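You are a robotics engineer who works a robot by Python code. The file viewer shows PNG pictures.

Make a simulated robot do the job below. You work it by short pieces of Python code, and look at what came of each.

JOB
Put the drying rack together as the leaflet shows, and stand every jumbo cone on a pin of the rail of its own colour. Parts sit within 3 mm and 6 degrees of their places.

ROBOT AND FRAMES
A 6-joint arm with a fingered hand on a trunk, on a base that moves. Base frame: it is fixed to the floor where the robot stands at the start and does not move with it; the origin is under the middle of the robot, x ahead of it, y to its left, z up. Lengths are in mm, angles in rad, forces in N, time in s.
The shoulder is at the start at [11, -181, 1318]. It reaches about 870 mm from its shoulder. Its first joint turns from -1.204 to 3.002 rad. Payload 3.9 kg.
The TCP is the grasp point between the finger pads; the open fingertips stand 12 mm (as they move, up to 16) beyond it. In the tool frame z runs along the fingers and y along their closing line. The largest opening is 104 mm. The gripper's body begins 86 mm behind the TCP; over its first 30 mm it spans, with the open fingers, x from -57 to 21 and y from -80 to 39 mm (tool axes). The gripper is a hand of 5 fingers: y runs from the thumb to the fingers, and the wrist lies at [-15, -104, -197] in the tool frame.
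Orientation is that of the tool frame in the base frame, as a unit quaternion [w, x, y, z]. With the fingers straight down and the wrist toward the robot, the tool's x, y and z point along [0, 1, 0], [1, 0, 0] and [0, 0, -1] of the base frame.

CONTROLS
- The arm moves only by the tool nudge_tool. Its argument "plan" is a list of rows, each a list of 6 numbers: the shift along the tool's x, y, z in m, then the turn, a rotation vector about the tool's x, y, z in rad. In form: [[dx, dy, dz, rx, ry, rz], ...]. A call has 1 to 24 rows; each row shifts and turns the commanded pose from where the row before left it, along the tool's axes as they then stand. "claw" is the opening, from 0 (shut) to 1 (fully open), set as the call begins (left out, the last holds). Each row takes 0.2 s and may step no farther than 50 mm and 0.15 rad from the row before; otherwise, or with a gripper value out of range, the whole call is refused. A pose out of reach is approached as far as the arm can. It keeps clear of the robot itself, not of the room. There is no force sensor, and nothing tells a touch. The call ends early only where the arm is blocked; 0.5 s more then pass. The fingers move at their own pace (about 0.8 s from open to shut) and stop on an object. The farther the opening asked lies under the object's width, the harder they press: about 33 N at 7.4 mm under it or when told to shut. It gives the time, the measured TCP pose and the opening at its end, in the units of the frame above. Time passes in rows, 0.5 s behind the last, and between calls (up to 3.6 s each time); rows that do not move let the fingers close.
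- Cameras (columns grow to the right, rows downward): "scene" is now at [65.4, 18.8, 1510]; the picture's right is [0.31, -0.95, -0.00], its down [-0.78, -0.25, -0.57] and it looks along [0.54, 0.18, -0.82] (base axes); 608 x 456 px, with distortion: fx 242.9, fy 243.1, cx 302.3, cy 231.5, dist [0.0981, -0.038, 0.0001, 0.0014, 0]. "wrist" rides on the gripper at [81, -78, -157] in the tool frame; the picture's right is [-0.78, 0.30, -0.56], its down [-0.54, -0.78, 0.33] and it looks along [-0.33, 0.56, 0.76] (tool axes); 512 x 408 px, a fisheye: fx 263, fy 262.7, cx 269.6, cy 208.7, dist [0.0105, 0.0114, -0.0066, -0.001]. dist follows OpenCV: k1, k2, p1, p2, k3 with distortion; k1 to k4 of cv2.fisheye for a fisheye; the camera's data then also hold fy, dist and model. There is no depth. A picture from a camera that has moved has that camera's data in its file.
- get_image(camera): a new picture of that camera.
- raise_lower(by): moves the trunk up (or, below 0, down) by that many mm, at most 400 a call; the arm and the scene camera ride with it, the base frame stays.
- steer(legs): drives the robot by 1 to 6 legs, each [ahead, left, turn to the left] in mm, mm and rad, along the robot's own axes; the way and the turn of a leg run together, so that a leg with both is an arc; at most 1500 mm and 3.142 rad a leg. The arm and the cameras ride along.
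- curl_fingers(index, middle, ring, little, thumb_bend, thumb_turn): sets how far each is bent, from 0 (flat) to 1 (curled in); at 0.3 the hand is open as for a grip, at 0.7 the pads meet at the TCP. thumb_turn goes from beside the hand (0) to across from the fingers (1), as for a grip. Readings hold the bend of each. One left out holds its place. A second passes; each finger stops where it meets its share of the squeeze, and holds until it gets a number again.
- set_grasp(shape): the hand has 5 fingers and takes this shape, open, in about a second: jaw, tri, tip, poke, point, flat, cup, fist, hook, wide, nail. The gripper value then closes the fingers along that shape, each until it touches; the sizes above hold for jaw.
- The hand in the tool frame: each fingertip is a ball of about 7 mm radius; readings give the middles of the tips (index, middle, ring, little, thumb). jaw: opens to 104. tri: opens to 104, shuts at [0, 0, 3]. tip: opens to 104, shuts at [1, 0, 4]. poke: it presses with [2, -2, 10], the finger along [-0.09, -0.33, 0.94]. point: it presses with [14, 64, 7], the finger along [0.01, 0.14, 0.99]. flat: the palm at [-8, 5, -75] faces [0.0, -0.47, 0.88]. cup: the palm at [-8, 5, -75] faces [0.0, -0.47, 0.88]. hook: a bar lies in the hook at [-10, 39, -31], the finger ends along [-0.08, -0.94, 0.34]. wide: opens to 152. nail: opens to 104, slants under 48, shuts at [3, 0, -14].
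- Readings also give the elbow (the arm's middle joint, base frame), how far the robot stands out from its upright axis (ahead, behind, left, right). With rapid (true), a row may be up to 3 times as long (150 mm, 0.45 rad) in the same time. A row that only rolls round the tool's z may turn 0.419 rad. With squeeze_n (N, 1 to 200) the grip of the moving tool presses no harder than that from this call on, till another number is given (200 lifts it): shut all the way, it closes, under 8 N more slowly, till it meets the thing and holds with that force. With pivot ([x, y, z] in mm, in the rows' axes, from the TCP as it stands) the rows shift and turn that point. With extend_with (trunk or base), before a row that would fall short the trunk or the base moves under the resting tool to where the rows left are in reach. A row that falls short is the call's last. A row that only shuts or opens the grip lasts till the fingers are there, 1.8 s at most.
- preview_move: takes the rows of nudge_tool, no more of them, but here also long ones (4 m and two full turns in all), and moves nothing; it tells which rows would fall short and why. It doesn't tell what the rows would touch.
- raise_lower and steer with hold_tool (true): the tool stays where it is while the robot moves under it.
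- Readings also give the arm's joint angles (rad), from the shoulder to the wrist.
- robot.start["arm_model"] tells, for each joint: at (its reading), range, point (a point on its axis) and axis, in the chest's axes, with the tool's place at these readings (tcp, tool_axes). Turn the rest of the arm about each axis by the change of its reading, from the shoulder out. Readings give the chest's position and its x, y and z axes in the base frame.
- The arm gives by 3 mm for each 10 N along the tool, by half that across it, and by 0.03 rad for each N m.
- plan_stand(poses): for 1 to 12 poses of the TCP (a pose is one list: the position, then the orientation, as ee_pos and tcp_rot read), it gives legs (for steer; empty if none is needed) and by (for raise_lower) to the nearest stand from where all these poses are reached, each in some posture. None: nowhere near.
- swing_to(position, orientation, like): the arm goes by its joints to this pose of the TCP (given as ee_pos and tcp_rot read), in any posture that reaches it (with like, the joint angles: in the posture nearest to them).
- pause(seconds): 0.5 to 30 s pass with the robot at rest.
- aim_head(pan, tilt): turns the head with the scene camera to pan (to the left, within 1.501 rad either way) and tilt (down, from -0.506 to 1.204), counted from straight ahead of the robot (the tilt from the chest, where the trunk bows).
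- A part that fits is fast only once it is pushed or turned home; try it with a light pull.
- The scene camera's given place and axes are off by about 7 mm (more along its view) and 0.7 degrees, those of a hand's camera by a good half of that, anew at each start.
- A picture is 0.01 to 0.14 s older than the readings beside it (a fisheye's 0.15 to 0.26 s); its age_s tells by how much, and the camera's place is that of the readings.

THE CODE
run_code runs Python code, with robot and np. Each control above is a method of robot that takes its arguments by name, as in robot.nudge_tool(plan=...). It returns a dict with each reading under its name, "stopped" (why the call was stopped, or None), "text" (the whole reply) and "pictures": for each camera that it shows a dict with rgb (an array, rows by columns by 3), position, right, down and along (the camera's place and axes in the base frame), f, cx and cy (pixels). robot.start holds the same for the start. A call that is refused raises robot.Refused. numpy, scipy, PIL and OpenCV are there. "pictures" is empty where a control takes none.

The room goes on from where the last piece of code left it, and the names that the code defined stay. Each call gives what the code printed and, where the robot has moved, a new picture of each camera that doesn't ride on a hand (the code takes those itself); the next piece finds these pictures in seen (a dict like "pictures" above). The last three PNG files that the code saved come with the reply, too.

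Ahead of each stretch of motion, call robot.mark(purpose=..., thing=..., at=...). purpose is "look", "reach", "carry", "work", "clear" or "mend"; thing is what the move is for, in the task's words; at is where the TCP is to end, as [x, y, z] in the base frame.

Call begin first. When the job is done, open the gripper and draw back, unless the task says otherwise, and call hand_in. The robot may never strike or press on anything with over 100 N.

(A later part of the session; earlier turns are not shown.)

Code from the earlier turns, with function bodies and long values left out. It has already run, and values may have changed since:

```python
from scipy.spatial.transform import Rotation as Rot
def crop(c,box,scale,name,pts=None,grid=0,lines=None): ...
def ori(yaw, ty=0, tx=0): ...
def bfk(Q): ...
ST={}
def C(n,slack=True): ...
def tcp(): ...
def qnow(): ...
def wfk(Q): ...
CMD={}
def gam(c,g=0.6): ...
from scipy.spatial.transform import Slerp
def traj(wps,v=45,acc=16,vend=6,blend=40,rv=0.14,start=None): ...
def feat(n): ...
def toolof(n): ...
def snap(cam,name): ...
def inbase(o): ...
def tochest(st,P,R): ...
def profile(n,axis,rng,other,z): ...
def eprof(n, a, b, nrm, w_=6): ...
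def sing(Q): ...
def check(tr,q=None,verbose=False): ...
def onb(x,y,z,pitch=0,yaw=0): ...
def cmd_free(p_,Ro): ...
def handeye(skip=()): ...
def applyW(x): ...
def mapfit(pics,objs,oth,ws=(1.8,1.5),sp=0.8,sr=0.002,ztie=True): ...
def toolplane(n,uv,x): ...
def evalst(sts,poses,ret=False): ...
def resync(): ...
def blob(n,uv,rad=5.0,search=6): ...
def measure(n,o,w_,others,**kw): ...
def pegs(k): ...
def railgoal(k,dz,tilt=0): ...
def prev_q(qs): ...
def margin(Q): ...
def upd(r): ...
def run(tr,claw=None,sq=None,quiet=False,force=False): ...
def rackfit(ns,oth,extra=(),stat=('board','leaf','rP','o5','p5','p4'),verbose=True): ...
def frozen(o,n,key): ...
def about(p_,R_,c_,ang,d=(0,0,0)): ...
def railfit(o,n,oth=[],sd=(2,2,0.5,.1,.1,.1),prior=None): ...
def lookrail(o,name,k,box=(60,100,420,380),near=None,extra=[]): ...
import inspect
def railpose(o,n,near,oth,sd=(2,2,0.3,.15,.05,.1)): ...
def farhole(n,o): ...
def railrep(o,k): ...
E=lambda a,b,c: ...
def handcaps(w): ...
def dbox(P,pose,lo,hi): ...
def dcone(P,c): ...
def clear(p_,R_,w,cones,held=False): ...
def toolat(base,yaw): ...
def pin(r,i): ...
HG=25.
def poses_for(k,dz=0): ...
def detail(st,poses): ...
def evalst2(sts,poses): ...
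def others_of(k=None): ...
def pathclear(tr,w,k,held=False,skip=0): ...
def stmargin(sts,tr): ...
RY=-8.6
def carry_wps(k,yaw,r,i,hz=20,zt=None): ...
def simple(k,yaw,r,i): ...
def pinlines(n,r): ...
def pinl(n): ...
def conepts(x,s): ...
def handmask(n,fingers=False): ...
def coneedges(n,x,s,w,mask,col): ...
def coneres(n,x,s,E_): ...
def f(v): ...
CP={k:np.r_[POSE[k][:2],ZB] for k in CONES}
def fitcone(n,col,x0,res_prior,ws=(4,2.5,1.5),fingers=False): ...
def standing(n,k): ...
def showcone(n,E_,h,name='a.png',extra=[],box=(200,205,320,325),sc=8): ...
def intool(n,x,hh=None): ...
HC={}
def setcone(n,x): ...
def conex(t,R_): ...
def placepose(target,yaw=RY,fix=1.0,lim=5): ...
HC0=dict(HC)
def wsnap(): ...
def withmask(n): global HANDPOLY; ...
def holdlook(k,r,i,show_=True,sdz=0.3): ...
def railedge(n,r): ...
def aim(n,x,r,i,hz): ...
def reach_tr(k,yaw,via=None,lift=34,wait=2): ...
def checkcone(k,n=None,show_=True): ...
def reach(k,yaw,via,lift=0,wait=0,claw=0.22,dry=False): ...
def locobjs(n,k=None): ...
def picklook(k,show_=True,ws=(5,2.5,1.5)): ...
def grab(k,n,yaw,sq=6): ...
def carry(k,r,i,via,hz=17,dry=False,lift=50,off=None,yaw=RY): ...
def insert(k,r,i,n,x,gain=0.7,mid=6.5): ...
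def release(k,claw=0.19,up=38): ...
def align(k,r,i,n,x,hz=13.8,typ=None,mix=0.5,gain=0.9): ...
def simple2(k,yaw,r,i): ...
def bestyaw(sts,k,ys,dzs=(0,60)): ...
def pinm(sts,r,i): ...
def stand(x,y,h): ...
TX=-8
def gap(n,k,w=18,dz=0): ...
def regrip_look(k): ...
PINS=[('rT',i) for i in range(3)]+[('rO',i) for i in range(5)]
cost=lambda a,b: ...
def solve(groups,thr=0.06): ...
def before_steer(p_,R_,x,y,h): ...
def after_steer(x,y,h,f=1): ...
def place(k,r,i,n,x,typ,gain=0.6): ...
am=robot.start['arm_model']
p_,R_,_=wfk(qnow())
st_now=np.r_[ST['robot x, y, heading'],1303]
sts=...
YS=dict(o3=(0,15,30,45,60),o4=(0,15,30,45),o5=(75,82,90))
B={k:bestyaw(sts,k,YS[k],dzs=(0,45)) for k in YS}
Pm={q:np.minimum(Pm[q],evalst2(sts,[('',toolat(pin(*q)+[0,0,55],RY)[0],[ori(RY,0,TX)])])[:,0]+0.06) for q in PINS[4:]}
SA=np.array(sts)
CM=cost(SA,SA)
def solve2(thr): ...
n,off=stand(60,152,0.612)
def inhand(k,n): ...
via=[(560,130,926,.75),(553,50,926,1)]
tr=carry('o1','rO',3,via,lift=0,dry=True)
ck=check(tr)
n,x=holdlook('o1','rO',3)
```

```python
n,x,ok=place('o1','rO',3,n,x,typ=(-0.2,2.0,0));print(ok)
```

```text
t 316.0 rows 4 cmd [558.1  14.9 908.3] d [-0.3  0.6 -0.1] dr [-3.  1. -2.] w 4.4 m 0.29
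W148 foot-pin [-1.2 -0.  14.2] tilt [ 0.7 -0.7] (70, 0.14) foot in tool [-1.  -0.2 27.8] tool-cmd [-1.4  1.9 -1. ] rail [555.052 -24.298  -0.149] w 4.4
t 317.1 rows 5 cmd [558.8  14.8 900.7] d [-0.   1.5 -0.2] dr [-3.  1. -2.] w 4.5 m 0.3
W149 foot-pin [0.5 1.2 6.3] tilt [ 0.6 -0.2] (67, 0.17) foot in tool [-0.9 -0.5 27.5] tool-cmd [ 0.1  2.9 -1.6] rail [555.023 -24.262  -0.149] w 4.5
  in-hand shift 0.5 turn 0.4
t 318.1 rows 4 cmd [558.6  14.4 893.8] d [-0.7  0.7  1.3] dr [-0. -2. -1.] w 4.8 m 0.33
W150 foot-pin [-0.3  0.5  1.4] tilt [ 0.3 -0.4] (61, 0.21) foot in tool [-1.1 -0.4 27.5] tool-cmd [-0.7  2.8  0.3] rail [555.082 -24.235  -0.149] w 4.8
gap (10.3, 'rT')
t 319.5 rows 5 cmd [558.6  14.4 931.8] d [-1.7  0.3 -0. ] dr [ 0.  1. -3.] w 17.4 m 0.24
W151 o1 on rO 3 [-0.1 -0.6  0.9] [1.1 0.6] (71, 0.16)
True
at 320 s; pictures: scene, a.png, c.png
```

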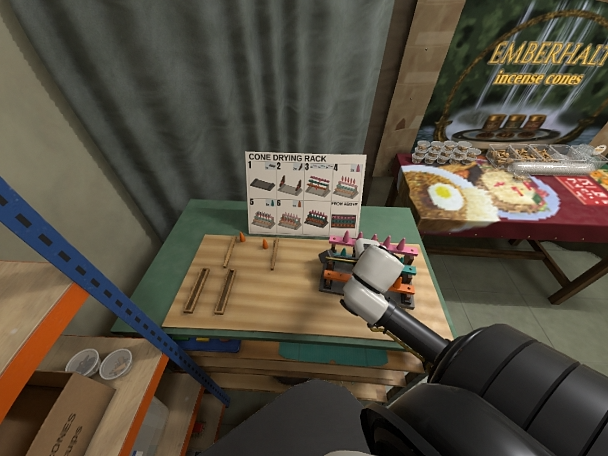

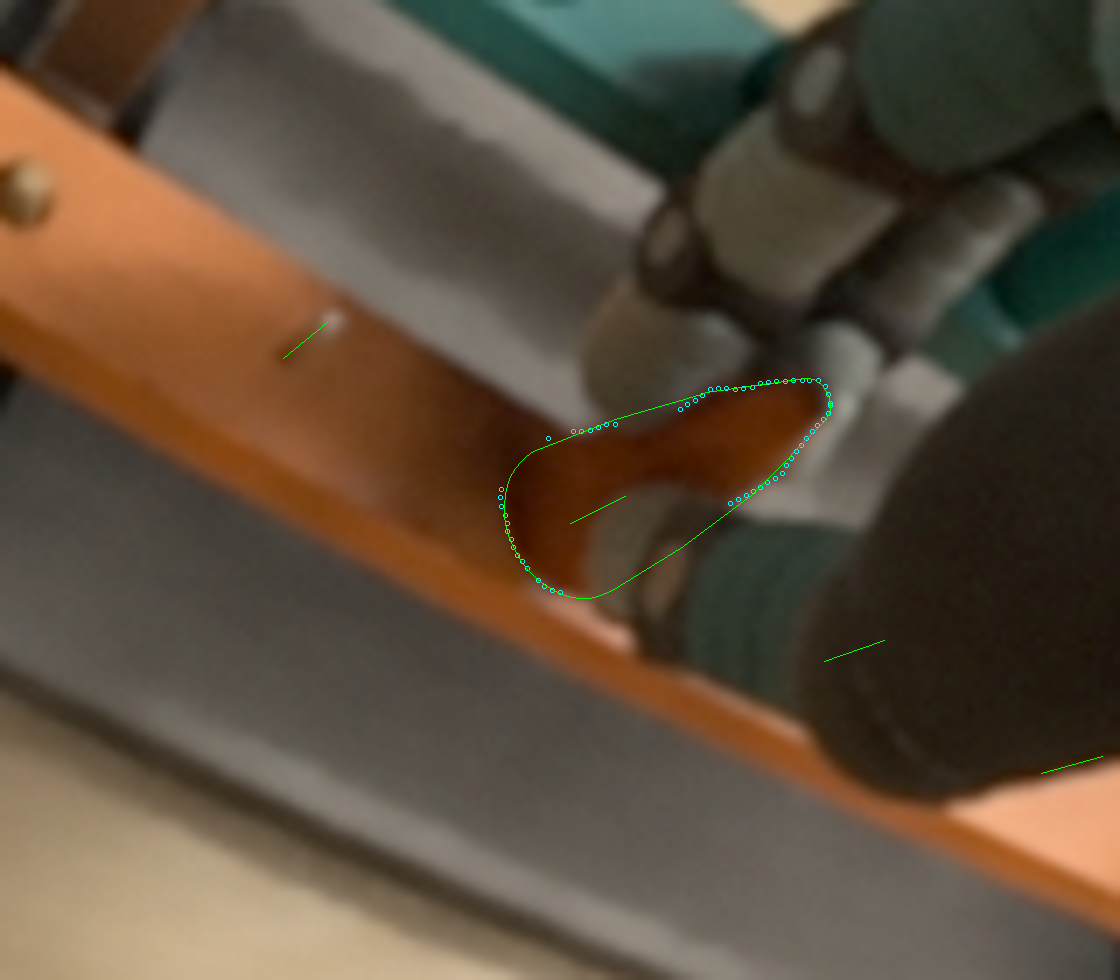

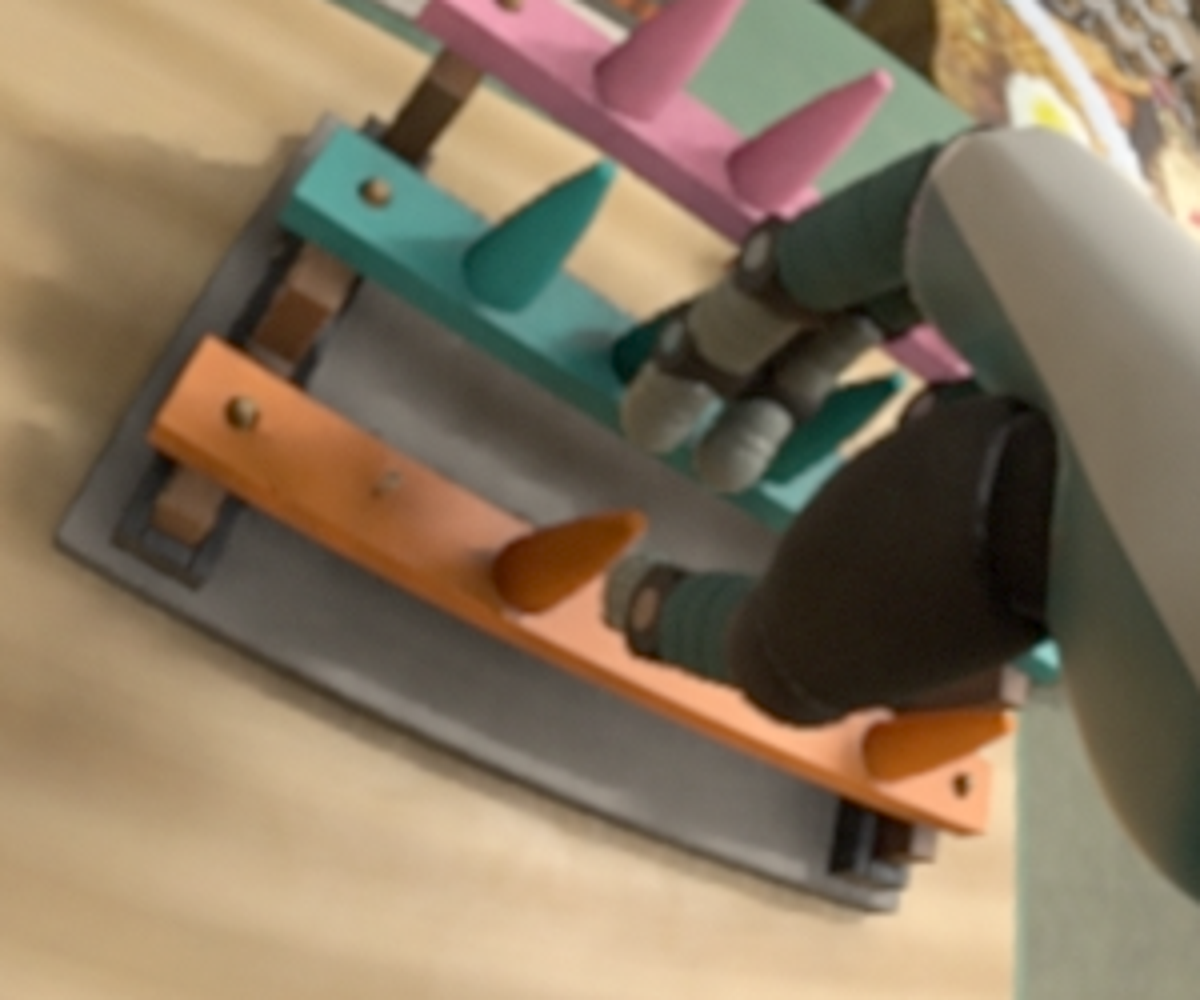

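```python
OFF0=np.array([0.5,0.8,-1.0])
via=[(552,70,932,.1),(575,150,930,.45),(715,370,915,.95)]
for y in(25,35,45):tr=reach('o3',y,via=via,dry=True);print(check([toolat(CP['o3'],y)],q=check(tr)['q']),clear(*toolat(CP['o3'],y),22,others_of('o3')))
tr=reach('o3',35,via=via,dry=True);ck=check(tr)
if ck['margin']<0.02 or ck['sing']<22:raise Exception('replan')
reach('o3',35,via=via)
n=picklook('o3')
```

```text
{'margin': 0.01, 'err': 0.0, 'step': 0.25, 'elbowz': 973, 'sing': 46, 'q': array([ 0.8 , -0.11,  0.66, -0.36, -0.71,  0.4 ])} clear [15.3, 19.0, 24.7, 35.9, 49.8, 76.6, 96.9, 73.6, 58.4, 57.5, 43.0, 27.1, 14.2, 12.1] (12.1, 'o3')
{'margin': 0.1, 'err': 0.0, 'step': 0.22, 'elbowz': 1109, 'sing': 33, 'q': array([ 0.86, -0.1 ,  0.44, -0.44, -0.55,  0.51])} (25.8, 'leaf')
{'margin': 0.05, 'err': 0.0, 'step': 0.25, 'elbowz': 974, 'sing': 45, 'q': array([ 0.8 , -0.08,  0.71, -0.11, -0.73,  0.08])} clear [15.3, 19.3, 24.8, 36.0, 49.7, 75.2, 96.5, 75.0, 58.5, 58.1, 43.3, 27.4, 14.3, 12.2] (12.2, 'o3')
{'margin': 0.17, 'err': 0.0, 'step': 0.21, 'elbowz': 1107, 'sing': 39, 'q': array([ 0.85, -0.08,  0.5 , -0.13, -0.57,  0.11])} (27.3, 'leaf')
{'margin': 0.1, 'err': 0.0, 'step': 0.26, 'elbowz': 975, 'sing': 45, 'q': array([ 0.82, -0.04,  0.72,  0.13, -0.76, -0.22])} clear [15.2, 19.9, 25.1, 36.5, 45.2, 71.8, 90.9, 79.9, 59.6, 58.2, 44.9, 28.2, 14.4, 12.2] (12.2, 'o3')
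{'margin': 0.16, 'err': 0.0, 'step': 0.23, 'elbowz': 1117, 'sing': 33, 'q': array([ 0.89, -0.04,  0.49,  0.16, -0.6 , -0.25])} (29.3, 'leaf')
{'margin': 0.05, 'err': 0.0, 'step': 0.25, 'elbowz': 974, 'sing': 45, 'q': array([ 0.8 , -0.08,  0.71, -0.11, -0.73,  0.08])} clear [15.3, 19.3, 24.8, 36.0, 49.7, 75.2, 96.5, 75.0, 58.5, 58.1, 43.3, 27.4, 14.3, 12.2] (12.2, 'o3')
{'margin': 0.05, 'err': 0.0, 'step': 0.25, 'elbowz': 974, 'sing': 45, 'q': array([ 0.8 , -0.08,  0.71, -0.11, -0.73,  0.08])} clear [15.3, 19.3, 24.8, 36.0, 49.7, 75.2, 96.5, 75.0, 58.5, 58.1, 43.3, 27.4, 14.3, 12.2] (12.2, 'o3')
t 323.7 rows 16 cmd [739.9 402.9 867.8] d [ 0.5 -0.7  1.7] dr [ 3. -3. -1.] w 20.5 m 0.05
W152 o3 moved [-0.5  0.2] (73, 0.14) in tool [ 0.5 -5.  34.6] tool-cmd [1.6 1.5 0.7] loc 158 0.09
at 324 s; pictures: scene, a.png
```

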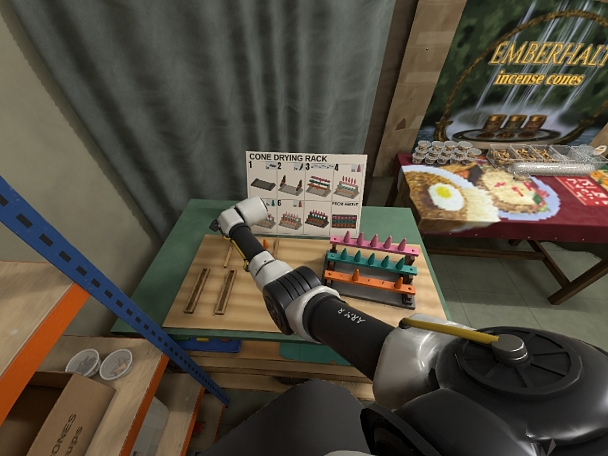

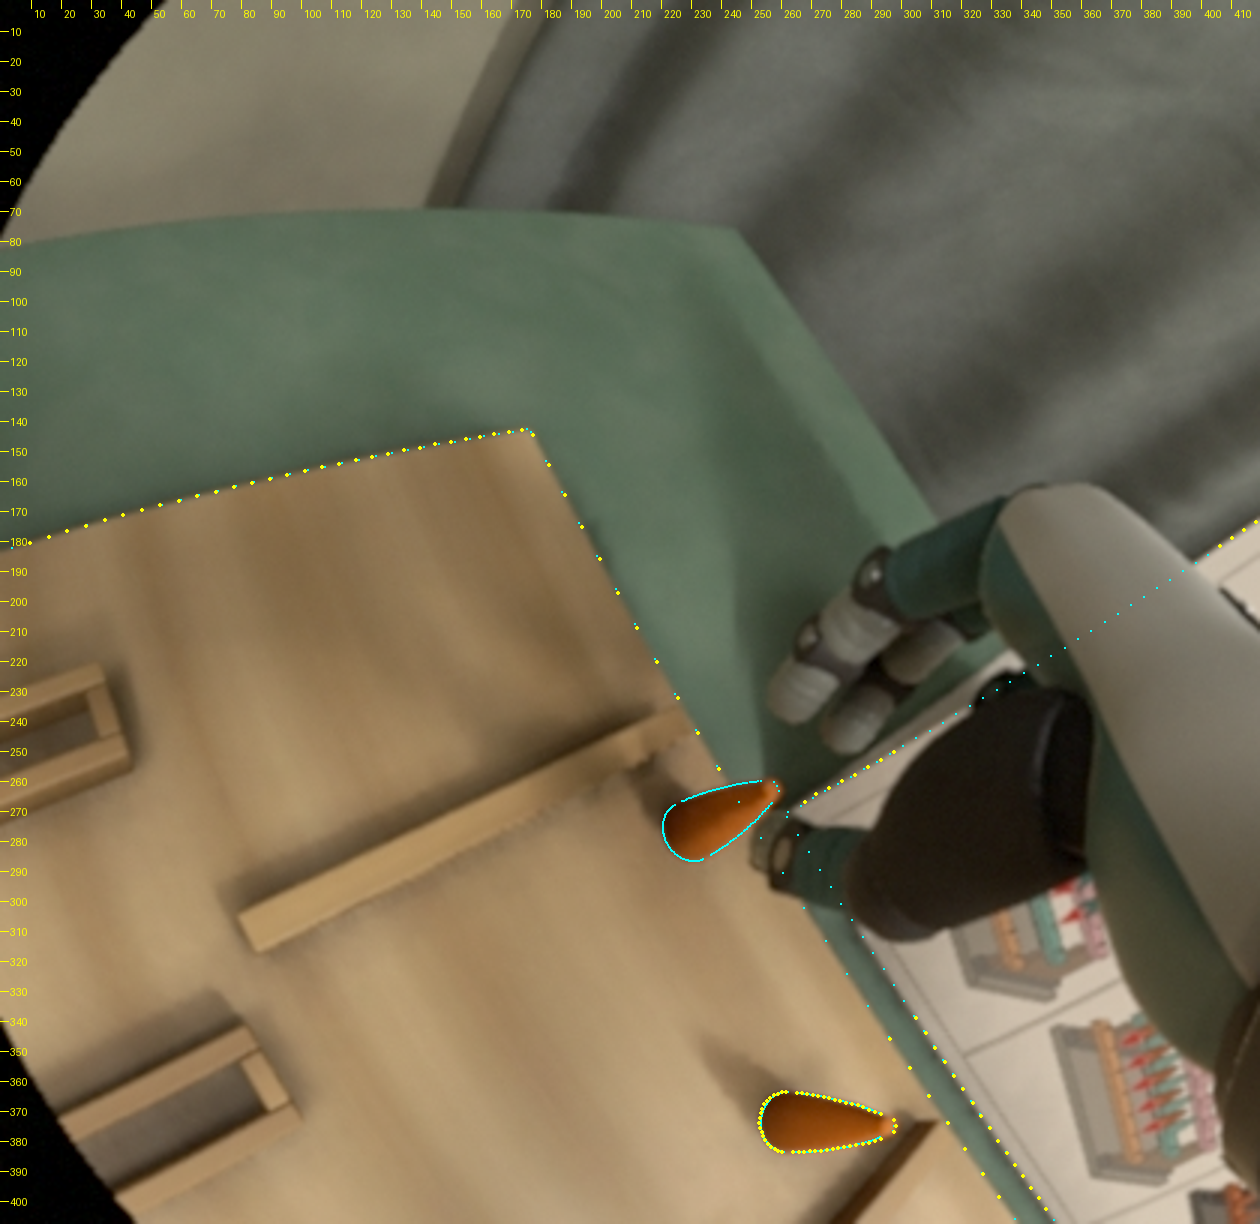

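```python
OFF0=np.array([1.0,0.6,0.0]);OFFP=np.array([-0.6,2.2,-1.0])
n=grab('o3',n,35)
if not(2<ST['grip_width']<9):raise Exception('grip?')
via=[(700,350,925,.05),(572,150,928,.6),(560,85,926,.95)]
tr=carry('o3','rO',4,via,lift=65,dry=True);ck=check(tr)
if min(pathclear(tr,7,'o3',True))[0]<7 or ck['margin']<0.02 or ck['sing']<22:raise Exception('tight')
carry('o3','rO',4,via,lift=65)
n,x=holdlook('o3','rO',4);print('gap when down',gap(n,'o3',8,16),gap(n,'o3',19,16))
```

```text
clear (28.1, 'leaf')
t 325.0 rows 4 cmd [738.5 402.8 836.4] d [0.2 0.  0.6] dr [ 3. -3. -1.] w 20.5 m 0.2
t 326.3 w 3.0 tips [[8.5, 9.7, 4.0], [-7.8, 10.5, 4.0], [-25.4, -7.6, -60.6], [-34.9, -7.7, -66.4], [0.4, -9.9, 2.7]] d [0.4 0.1 0.7]
W153 shift [ 1.7 -0.5  0.3] tilt [-0.5 -2.1] (70, 0.13) grip pt [-1.1  3.1  3.3] foot [-1.8  0.2 28.1] tool-cmd [0.1 0.7 0.3]
{'margin': 0.03, 'err': 0.0, 'step': 0.25, 'elbowz': 973, 'sing': 55, 'q': array([-0.26,  0.35,  2.18, -0.24, -1.4 ,  0.94])} clear [33.6, 40.2, 53.1, 59.4, 46.5, 46.0, 62.3, 92.2, 86.1, 67.5, 42.9, 27.8, 27.5, 21.5, 15.5, 12.6] (12.6, 'rO')
{'margin': 0.03, 'err': 0.0, 'step': 0.25, 'elbowz': 973, 'sing': 55, 'q': array([-0.26,  0.35,  2.18, -0.24, -1.4 ,  0.94])} clear [33.6, 40.2, 53.1, 59.4, 46.5, 46.0, 62.3, 92.2, 86.1, 67.5, 42.9, 27.8, 27.5, 21.5, 15.5, 12.6] (12.6, 'rO')
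t 330.8 rows 18 cmd [564.3  54.2 911.5] d [ 0.5  0.9 -0.1] dr [ 1. -3. -2.] w 2.8 m 0.03
W154 foot-pin [-0.1 -0.8 17.8] tilt [ 1.7 -1.4] (70, 0.13) foot in tool [-0.5  0.2 28.2] tool-cmd [-1.2 -0.1 -0.2] rail [555.122 -24.338  -0.148] w 2.8
gap when down (14.0, 't1') (11.1, 'rT')
at 331 s; pictures: scene, b.png, a.png
```

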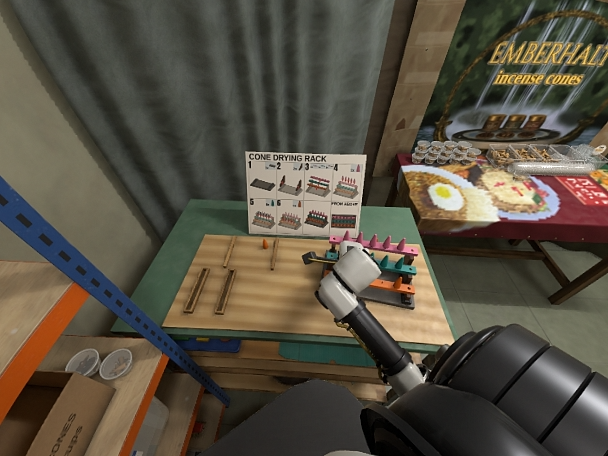

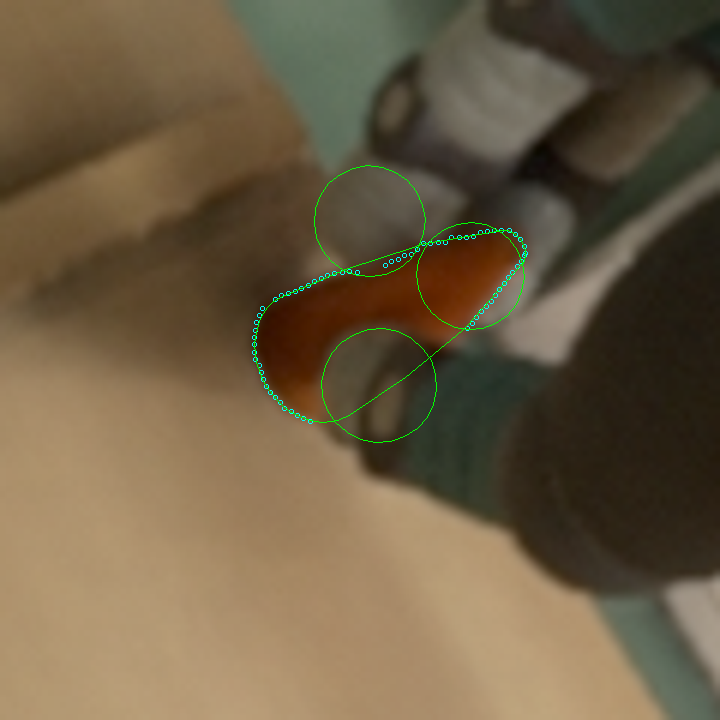

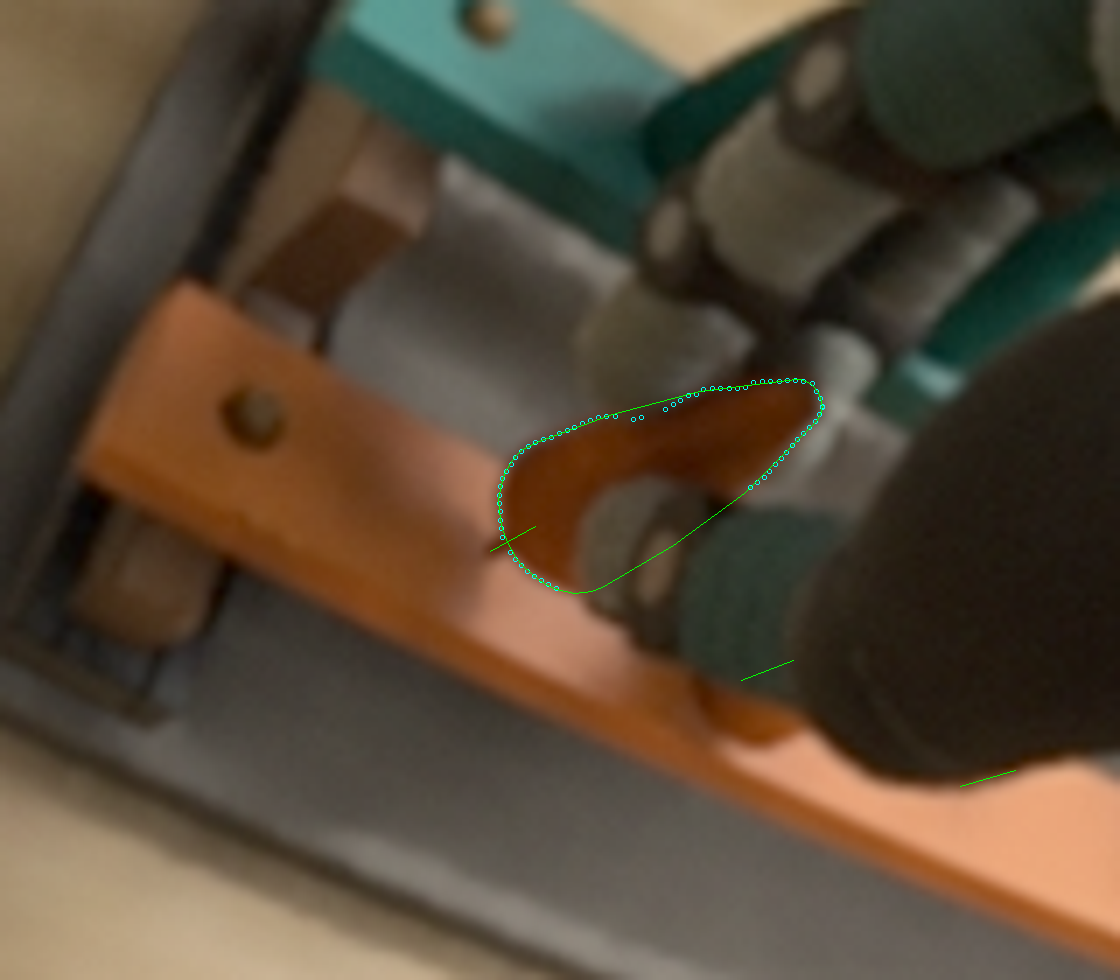

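```python
n,x,ok=insert('o3','rO',4,n,x,gain=0.1);print(ok)
if not ok:raise Exception('check')
print('gap',gap(n,'o3',19));n0=release('o3',claw=0.18);crop(gam(C(n0),.7),(60,100,400,380),4,'c.png')
OFF0=np.array([0.4,0.8,-0.3])
via=[(566,115,932,.2),(600,190,930,.6),(695,295,915,.95)]
tr=reach('o4',38,via=via,dry=True);ck=check(tr)
if ck['margin']<0.02 or ck['sing']<22:raise Exception('replan')
reach('o4',38,via=via)
n=picklook('o4')
```

```text
t 332.1 rows 6 cmd [564.4  54.3 900.2] d [-0.8  0.4 -1.1] dr [ 0. -2. -2.] w 2.8 m 0.28
W155 foot-pin [0.3 0.9 6.4] tilt [ 2.  -1.4] (69, 0.15) foot in tool [-0.6  0.3 28.4] tool-cmd [-0.8  1.6 -0.1] rail [555.136 -24.275  -0.148] w 2.8
  in-hand shift 0.3 turn 0.2
t 333.0 rows 4 cmd [564.3  54.  893.2] d [-0.6  0.6  3.6] dr [-0. -7. -1.] w 2.8 m 0.27
W156 foot-pin [-0.1  0.4  0.9] tilt [ 0. -0.] (63, 0.2) foot in tool [-1.5 -0.1 28.3] tool-cmd [-0.5  2.2  1.3] rail [555.161 -24.365  -0.149] w 2.8
True
gap (10.5, 'rT')
t 334.5 rows 5 cmd [564.3  54.  931.2] d [-1.1  0.5  0.8] dr [-1. -3. -3.] w 17.8 m 0.27
W157 o3 on rO 4 [-0.2 -0.3  0. ] [0.6 0.2] (71, 0.09)
{'margin': 0.07, 'err': 0.0, 'step': 0.2, 'elbowz': 973, 'sing': 62, 'q': array([ 0.5 ,  0.04,  1.26,  0.09, -0.97, -0.08])} clear [14.4, 22.2, 33.6, 48.7, 72.0, 88.8, 73.4, 49.3, 28.3, 13.9, 11.8] (11.8, 'o4')
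{'margin': 0.07, 'err': 0.0, 'step': 0.2, 'elbowz': 973, 'sing': 62, 'q': array([ 0.5 ,  0.04,  1.26,  0.09, -0.97, -0.08])} clear [14.4, 22.2, 33.6, 48.7, 72.0, 88.8, 73.4, 49.3, 28.3, 13.9, 11.8] (11.8, 'o4')
t 338.0 rows 13 cmd [711.6 313.4 867.1] d [ 0.1 -1.1 -1.6] dr [ 1.  1. -2.] w 20.7 m 0.07
W158 o4 moved [-0.2 -0.1] (75, 0.15) in tool [ 0.5 -3.1 32. ] tool-cmd [ 0.9  0.4 -1.5] loc 161 0.05
at 338 s; pictures: scene, c.png, a.png
```

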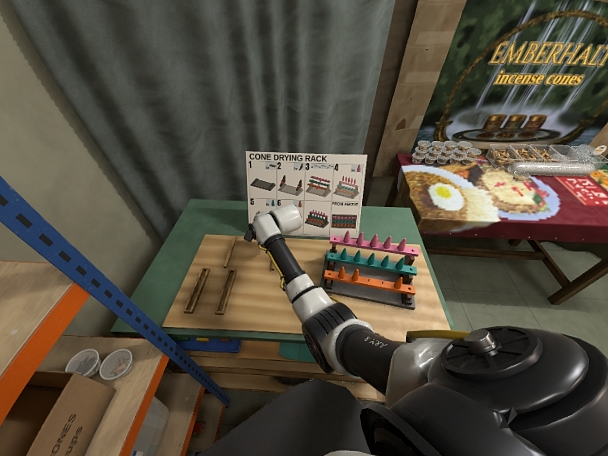

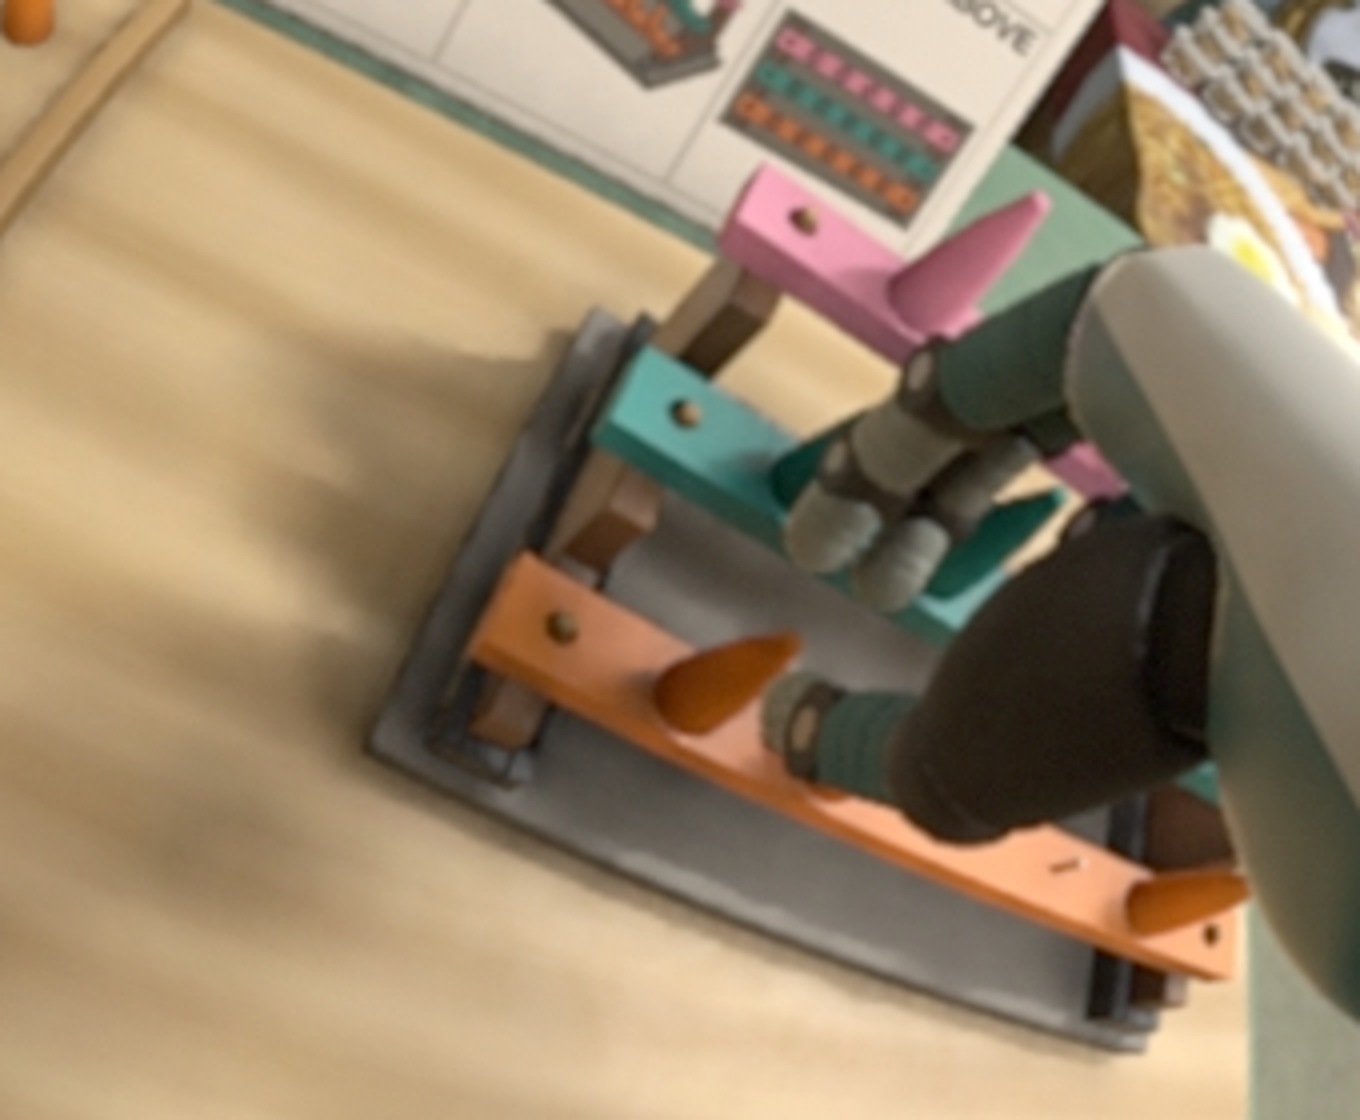

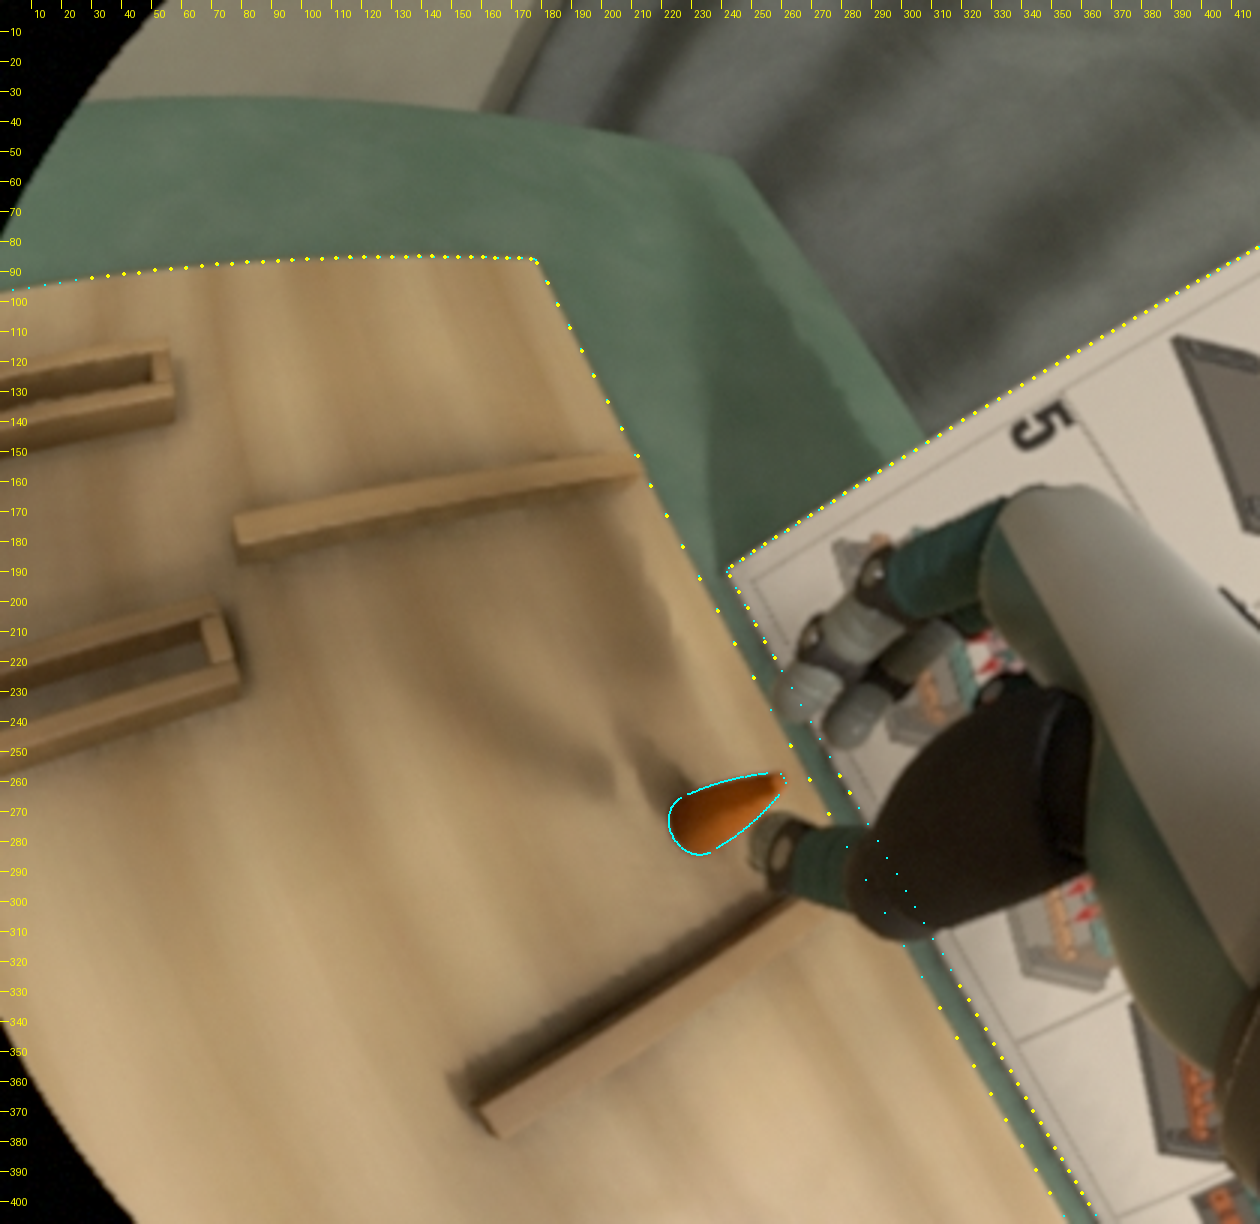

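```python
OFF0=np.array([0.7,0.5,-0.8])
n=grab('o4',n,38)
if not(2<ST['grip_width']<9):raise Exception('grip?')
def o5path(yaw,pin_i):
    p0,Ra=toolat(CP['o5'],yaw);p1,Rb=toolat(pin('rO',pin_i)+[0,0,17],RY);sl=Slerp([0,1],Rot.from_matrix([Ra,Rb]));S_=lambda f:sl(f).as_matrix()
    w=[(np.r_[p0[:2],985],Ra),([700,-70,1018],S_(.15)),([640,-45,1018],S_(.55)),([575,-28,1000],S_(.95)),(p1+[-2,0,55],Rb),(p1+[0,0,16],Rb),(p1-[0,0,17],Rb)]
    return [(p0,Ra)]+traj(w,start=(p0,Ra),v=42,acc=14,vend=10)
def o4path(i):
    p1,Rb=toolat(pin('rO',i)+[0,0,17],RY);pa,Ra=np.array([590,160,950.]),ori(20,0,TX)
    return [(pa,Ra)]+traj([([556,80,952],Rb),(p1+[-4,10,42],Rb),(p1-[0,0,17],Rb)],start=(pa,Ra),v=42,acc=14,vend=10)
sts=[(x,y,h,1303) for x in(50,65,80) for y in(-10,15,40,65) for h in(0.55,0.6,0.65,0.7,0.75,0.8)]
m5={y:stmargin(sts,o5path(y,2)) for y in(76,84)};m4=stmargin(sts,o4path(1))
sc=np.minimum(m4,m5[76])
for j in np.argsort(-sc)[:12]:print(sts[j],'o4',m4[j].round(2),'o5',m5[76][j].round(2),m5[84][j].round(2))
oth=others_of('o5');oth['o4']=pin('rO',1)
print([clear(p_,R_,7,oth,True) for p_,R_ in o5path(78,2)])
```

```text
clear (50.1, 'leaf')
t 339.0 rows 4 cmd [711.  313.6 838. ] d [-0.1 -0.2 -2.8] dr [ 1.  1. -2.] w 20.7 m 0.23
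t 340.2 w 6.8 tips [[9.3, 13.2, 3.9], [-9.2, 9.2, 4.2], [-24.3, -7.1, -57.7], [-36.1, -8.2, -63.5], [0.7, -9.9, 3.7]] d [-0.1 -0.4 -3. ]
W159 shift [0.  0.9 0.2] tilt [ 1.1 -1.1] (74, 0.15) grip pt [-0.3  2.5  3.9] foot [-0.3 -0.4 28.8] tool-cmd [-0.8  0.3 -0.7]
(50, -10, 0.65, 1303) o4 -0.24 o5 -0.05 -0.05
(50, 15, 0.6, 1303) o4 -0.25 o5 -0.03 -0.07
(50, 40, 0.55, 1303) o4 -0.26 o5 -0.01 -0.33
(50, -10, 0.6, 1303) o4 -0.29 o5 -0.12 -0.12
(50, 15, 0.55, 1303) o4 -0.3 o5 -0.1 -0.35
(65, -10, 0.65, 1303) o4 -0.31 o5 -0.32 -0.37
(65, 15, 0.6, 1303) o4 -0.32 o5 -0.08 -0.13
(65, 40, 0.55, 1303) o4 -0.33 o5 -0.05 -0.05
(50, 40, 0.6, 1303) o4 -0.21 o5 -0.34 -0.52
(50, 65, 0.55, 1303) o4 -0.21 o5 -0.35 -0.39
(80, 40, 0.55, 1303) o4 -0.37 o5 -0.32 -0.36
(80, 15, 0.6, 1303) o4 -0.37 o5 -0.33 -0.33
[(25.1, 'p5'), (31.5, 'p5'), (50.0, 'p5'), (67.6, 'rP'), (74.8, 'rP'), (71.9, 'p4'), (56.9, 'p4'), (45.1, 'p3'), (32.7, 'p3'), (22.3, 'p3'), (16.2, 'p3'), (15.3, 'p3'), (20.9, 'p3'), (32.0, 'p3'), (32.3, 't5'), (31.3, 't5'), (33.7, 't5'), (20.7, 't5'), (4.8, 'rO'), (-5.0, 'rO')]
at 340 s; pictures: scene, b.png
```

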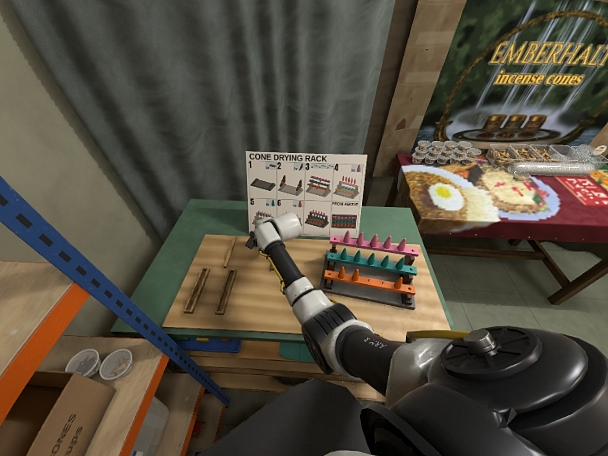

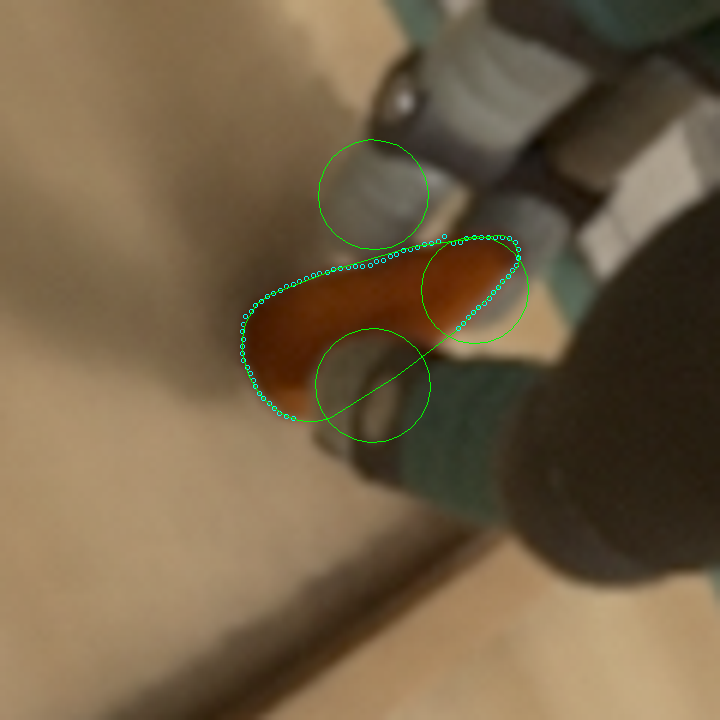

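```python
for st in((60,50,0.62,1303),(70,20,0.62,1303),(60,50,0.55,1303)):
    print(st)
    for nm,tr_ in(('o4',o4path(1)),('o5',o5path(78,2))):
        M=evalst2([st],[('',p_,[R_]) for p_,R_ in tr_])[0];print('  ',nm,[(p_.round().astype(int).tolist(),round(float(m),2)) for (p_,R_),m in zip(tr_,M)])
```

```text
(60, 50, 0.62, 1303)
   o4 [([590, 160, 950], -0.1), ([587, 153, 950], -0.11), ([581, 139, 951], -0.14), ([572, 118, 951], -0.18), ([563, 97, 952], -0.21), ([556, 69, 952], -0.21), ([552, 33, 952], -0.12), ([548, -7, 952], 0.04), ([545, -43, 949], 0.2), ([545, -58, 925], 0.24), ([547, -62, 903], 0.28), ([547, -64, 894], 0.3)]
   o5 [([737, -84, 837], 0.12), ([737, -84, 851], 0.15), ([737, -84, 878], 0.19), ([737, -84, 920], 0.21), ([736, -83, 961], 0.21), ([726, -80, 993], 0.19), ([706, -72, 1011], 0.06), ([689, -66, 1018], -0.41), ([676, -60, 1018], -0.56), ([662, -54, 1018], -0.76), ([648, -48, 1018], -0.8), ([634, -44, 1016], -0.71), ([619, -40, 1012], -0.46), ([604, -36, 1008], -0.1), ([589, -32, 1004], 0.08), ([573, -28, 996], 0.17), ([554, -25, 964], 0.16), ([553, -24, 927], 0.13), ([553, -24, 904], 0.11), ([553, -24, 894], 0.11)]
(70, 20, 0.62, 1303)
   o4 [([590, 160, 950], -0.19), ([587, 153, 950], -0.21), ([581, 139, 951], -0.24), ([572, 118, 951], -0.28), ([563, 97, 952], -0.32), ([556, 69, 952], -0.32), ([552, 33, 952], -0.26), ([548, -7, 952], -0.14), ([545, -43, 949], 0.02), ([545, -58, 925], 0.09), ([547, -62, 903], 0.11), ([547, -64, 894], 0.11)]
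   o5 [([737, -84, 837], 0.19), ([737, -84, 851], 0.21), ([737, -84, 878], 0.24), ([737, -84, 920], 0.25), ([736, -83, 961], 0.24), ([726, -80, 993], 0.21), ([706, -72, 1011], 0.1), ([689, -66, 1018], -0.32), ([676, -60, 1018], -0.52), ([662, -54, 1018], -0.53), ([648, -48, 1018], -0.45), ([634, -44, 1016], -0.34), ([619, -40, 1012], 0.03), ([604, -36, 1008], 0.11), ([589, -32, 1004], 0.18), ([573, -28, 996], 0.12), ([554, -25, 964], -0.03), ([553, -24, 927], -0.04), ([553, -24, 904], -0.05), ([553, -24, 894], -0.05)]
(60, 50, 0.55, 1303)
   o4 [([590, 160, 950], -0.17), ([587, 153, 950], -0.19), ([581, 139, 951], -0.22), ([572, 118, 951], -0.26), ([563, 97, 952], -0.29), ([556, 69, 952], -0.28), ([552, 33, 952], -0.21), ([548, -7, 952], -0.07), ([545, -43, 949], 0.09), ([545, -58, 925], 0.17), ([547, -62, 903], 0.18), ([547, -64, 894], 0.18)]
   o5 [([737, -84, 837], 0.07), ([737, -84, 851], 0.12), ([737, -84, 878], 0.17), ([737, -84, 920], 0.22), ([736, -83, 961], 0.24), ([726, -80, 993], 0.26), ([706, -72, 1011], 0.22), ([689, -66, 1018], 0.14), ([676, -60, 1018], 0.06), ([662, -54, 1018], -0.04), ([648, -48, 1018], -0.06), ([634, -44, 1016], 0.01), ([619, -40, 1012], 0.08), ([604, -36, 1008], 0.13), ([589, -32, 1004], 0.18), ([573, -28, 996], 0.19), ([554, -25, 964], 0.04), ([553, -24, 927], 0.02), ([553, -24, 904], 0.01), ([553, -24, 894], 0.01)]
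at 340 s; pictures: none, as the robot has not moved
```

```python
def o5wps(yaw,pin_i,hz=17):
    p0,Ra=toolat(CP['o5'],yaw);p1,Rb=toolat(pin('rO',pin_i)+[0,0,hz],RY);Y=lambda a:ori(a,0,TX)
    return (p0,Ra),[(np.r_[p0[:2],960],Ra),([735,-62,1016],Y(52)),([700,-35,1020],Y(15)),([620,-35,1018],Y(-3)),(p1+[2,0,85],Rb),(p1+[-2,0,50],Rb),(p1+[0,0,16],Rb),(p1,Rb)]
def o5path(yaw,pin_i):
    s,w=o5wps(yaw,pin_i,0);return [s]+traj(w,start=s,v=42,acc=20,vend=10)
def vert(i):
    return [toolat(pin('rO',i)+[0,0,dz],RY) for dz in(0,30,62)]
sts=[(x,y,h,1303) for x in(45,60,75) for y in(20,40,60,80,100) for h in(0.52,0.56,0.6,0.64,0.68,0.72)]
res=[]
for i4,i5 in((1,2),(2,1)):
    m5=stmargin(sts,o5path(76,i5));m4=stmargin(sts,vert(i4));sc=np.minimum(m4,m5)
    for j in np.argsort(-sc)[:6]:print(i4,i5,sts[j],'o4',m4[j].round(2),'o5',m5[j].round(2))
print([clear(p_,R_,7,oth,True) for p_,R_ in o5path(76,2)])
```

```text
1 2 (60, 60, 0.6, 1303) o4 0.13 o5 0.1
1 2 (45, 40, 0.64, 1303) o4 0.16 o5 0.09
1 2 (45, 20, 0.68, 1303) o4 0.18 o5 0.08
1 2 (75, 100, 0.52, 1303) o4 0.08 o5 0.09
1 2 (75, 80, 0.56, 1303) o4 0.1 o5 0.07
1 2 (60, 60, 0.56, 1303) o4 0.19 o5 0.06
2 1 (60, 60, 0.6, 1303) o4 0.12 o5 0.09
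2 1 (45, 40, 0.64, 1303) o4 0.13 o5 0.09
2 1 (45, 20, 0.68, 1303) o4 0.11 o5 0.08
2 1 (60, 60, 0.56, 1303) o4 0.06 o5 0.1
2 1 (60, 80, 0.56, 1303) o4 0.16 o5 0.06
2 1 (75, 80, 0.52, 1303) o4 0.06 o5 0.12
[(21.9, 'p5'), (31.7, 'p5'), (60.7, 'p5'), (68.9, 'rP'), (75.4, 'rP'), (79.5, 'p4'), (81.8, 'p3'), (80.2, 'p3'), (74.1, 'p3'), (66.7, 'p3'), (59.8, 'p3'), (52.2, 'p3'), (35.4, 'p3'), (16.5, 'p3'), (22.4, 'p3'), (26.3, 't5'), (33.8, 't5'), (22.7, 't5'), (4.5, 'rO'), (-5.0, 'rO')]
at 340 s; pictures: none, as the robot has not moved
```

```python
S6=(57,58,0.6)
pt,Rt=toolat(pin('rO',1)+[-10,0,62],RY);pb,Rb=before_steer(pt,Rt,*S6);print(pt.round(),pb.round())
p0=CMD['p'].copy();Rs_=CMD['R'].copy();sl=Slerp([0,1],Rot.from_matrix([Rs_,Rb]))
tr=traj([(p0+[0,0,70],Rs_),([600,200,950],sl(.25).as_matrix()),([552,110,956],sl(.65).as_matrix()),(pb,Rb)],v=42,acc=11,vend=8,blend=50);ck=check(tr);cl=pathclear(tr,7,'o4',True);print(ck,[c_[0] for c_ in cl])
print('sweep',[clear(pb+(pt-pb)*f+[dx,0,0],Rb,7,others_of('o4'),True) for f in np.linspace(0,1.15,8) for dx in(0,12)])
if ck['margin']<0.02 or ck['sing']<22 or min(cl)[0]<8:raise Exception('replan')
```

```text
[537. -64. 956.] [541.  35. 956.]
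{'margin': 0.13, 'err': 0.0, 'step': 0.18, 'elbowz': 975, 'sing': 40, 'q': array([-0.34,  0.48,  2.37, -0.2 , -1.53,  0.99])} [57.2, 63.7, 76.3, 96.7, 122.7, 114.7, 101.1, 81.4, 61.2, 53.2, 27.7, 19.7, 20.8, 23.6]
sweep [(23.6, 'o1'), (19.4, 'o1'), (18.4, 'o1'), (13.5, 'o1'), (21.1, 'o1'), (16.1, 'o1'), (30.4, 'o1'), (26.2, 'o1'), (42.5, 't5'), (32.2, 't5'), (41.2, 't2'), (31.1, 't2'), (35.6, 'o2'), (29.1, 't2'), (22.7, 'o2'), (23.1, 'o2')]
at 340 s; pictures: none, as the robot has not moved
```

```python
robot.mark(purpose='carry',thing='orange cone',at=(pin('rO',1)+[0,0,28]).round().tolist())
run(tr)
n,off=stand(*S6)
OFFP=np.r_[off[:2]+[0,0.7],-0.5]
n,x=holdlook('o4','rO',1,show_=False)
tr=carry('o4','rO',1,[],lift=0,dry=True);ck=check(tr)
if min(pathclear(tr,7,'o4',True))[0]<7 or ck['margin']<0.02 or ck['sing']<18:raise Exception('tight')
carry('o4','rO',1,[],lift=0)
n,x=holdlook('o4','rO',1);print('gap when down',gap(n,'o4',8,16),gap(n,'o4',19,16))
```

```text
t 344.2 rows 14 cmd [541.4  35.1 955.7] d [-0.3 -0.3 -0.3] dr [-1.  6. -1.] w 4.2 m 0.13
t 346.2 tcp [537.4, -61.4, 955.5] q [0.053, 0.755, 0.652, 0.044] w 4.2 base [56.9, 55.2, 0.608] chest [35.1, 36.4, 1304.0] J [-0.316  0.433  2.365 -0.227 -1.543  0.944]
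W160 tool-cmd [-0.8  0.5 -0.5] rot [-2. -3.  2.] 854 0.24
W161 foot-pin [-8.   1.5 61.3] tilt [ 2.3 -1.6] (75, 0.17) foot in tool [ 0.6  0.9 28.7] tool-cmd [-0.8  0.5 -0.5] rail [555.202 -24.202  -0.151] w 4.2
{'margin': 0.19, 'err': 0.0, 'step': 0.07, 'elbowz': 1001, 'sing': 47, 'q': array([-0.31,  0.36,  2.21, -0.28, -1.43,  0.91])} clear [31.0, 21.7, 15.3, 12.5] (12.5, 'rO')
{'margin': 0.19, 'err': 0.0, 'step': 0.07, 'elbowz': 1001, 'sing': 47, 'q': array([-0.31,  0.36,  2.21, -0.28, -1.43,  0.91])} clear [31.0, 21.7, 15.3, 12.5] (12.5, 'rO')
t 347.5 rows 6 cmd [545.9 -63.6 911.3] d [1.  0.5 1.2] dr [-1.  0. -4.] w 4.7 m 0.19
W162 foot-pin [ 1.7 -0.1 17.6] tilt [-2.4 -0.4] (75, 0.24) foot in tool [-0.4  0.8 28.7] tool-cmd [0.7 1.9 0.1] rail [555.042 -24.171  -0.153] w 4.7
gap when down (12.5, 't2') (9.6, 't2')
at 348 s; pictures: scene, a.png
```

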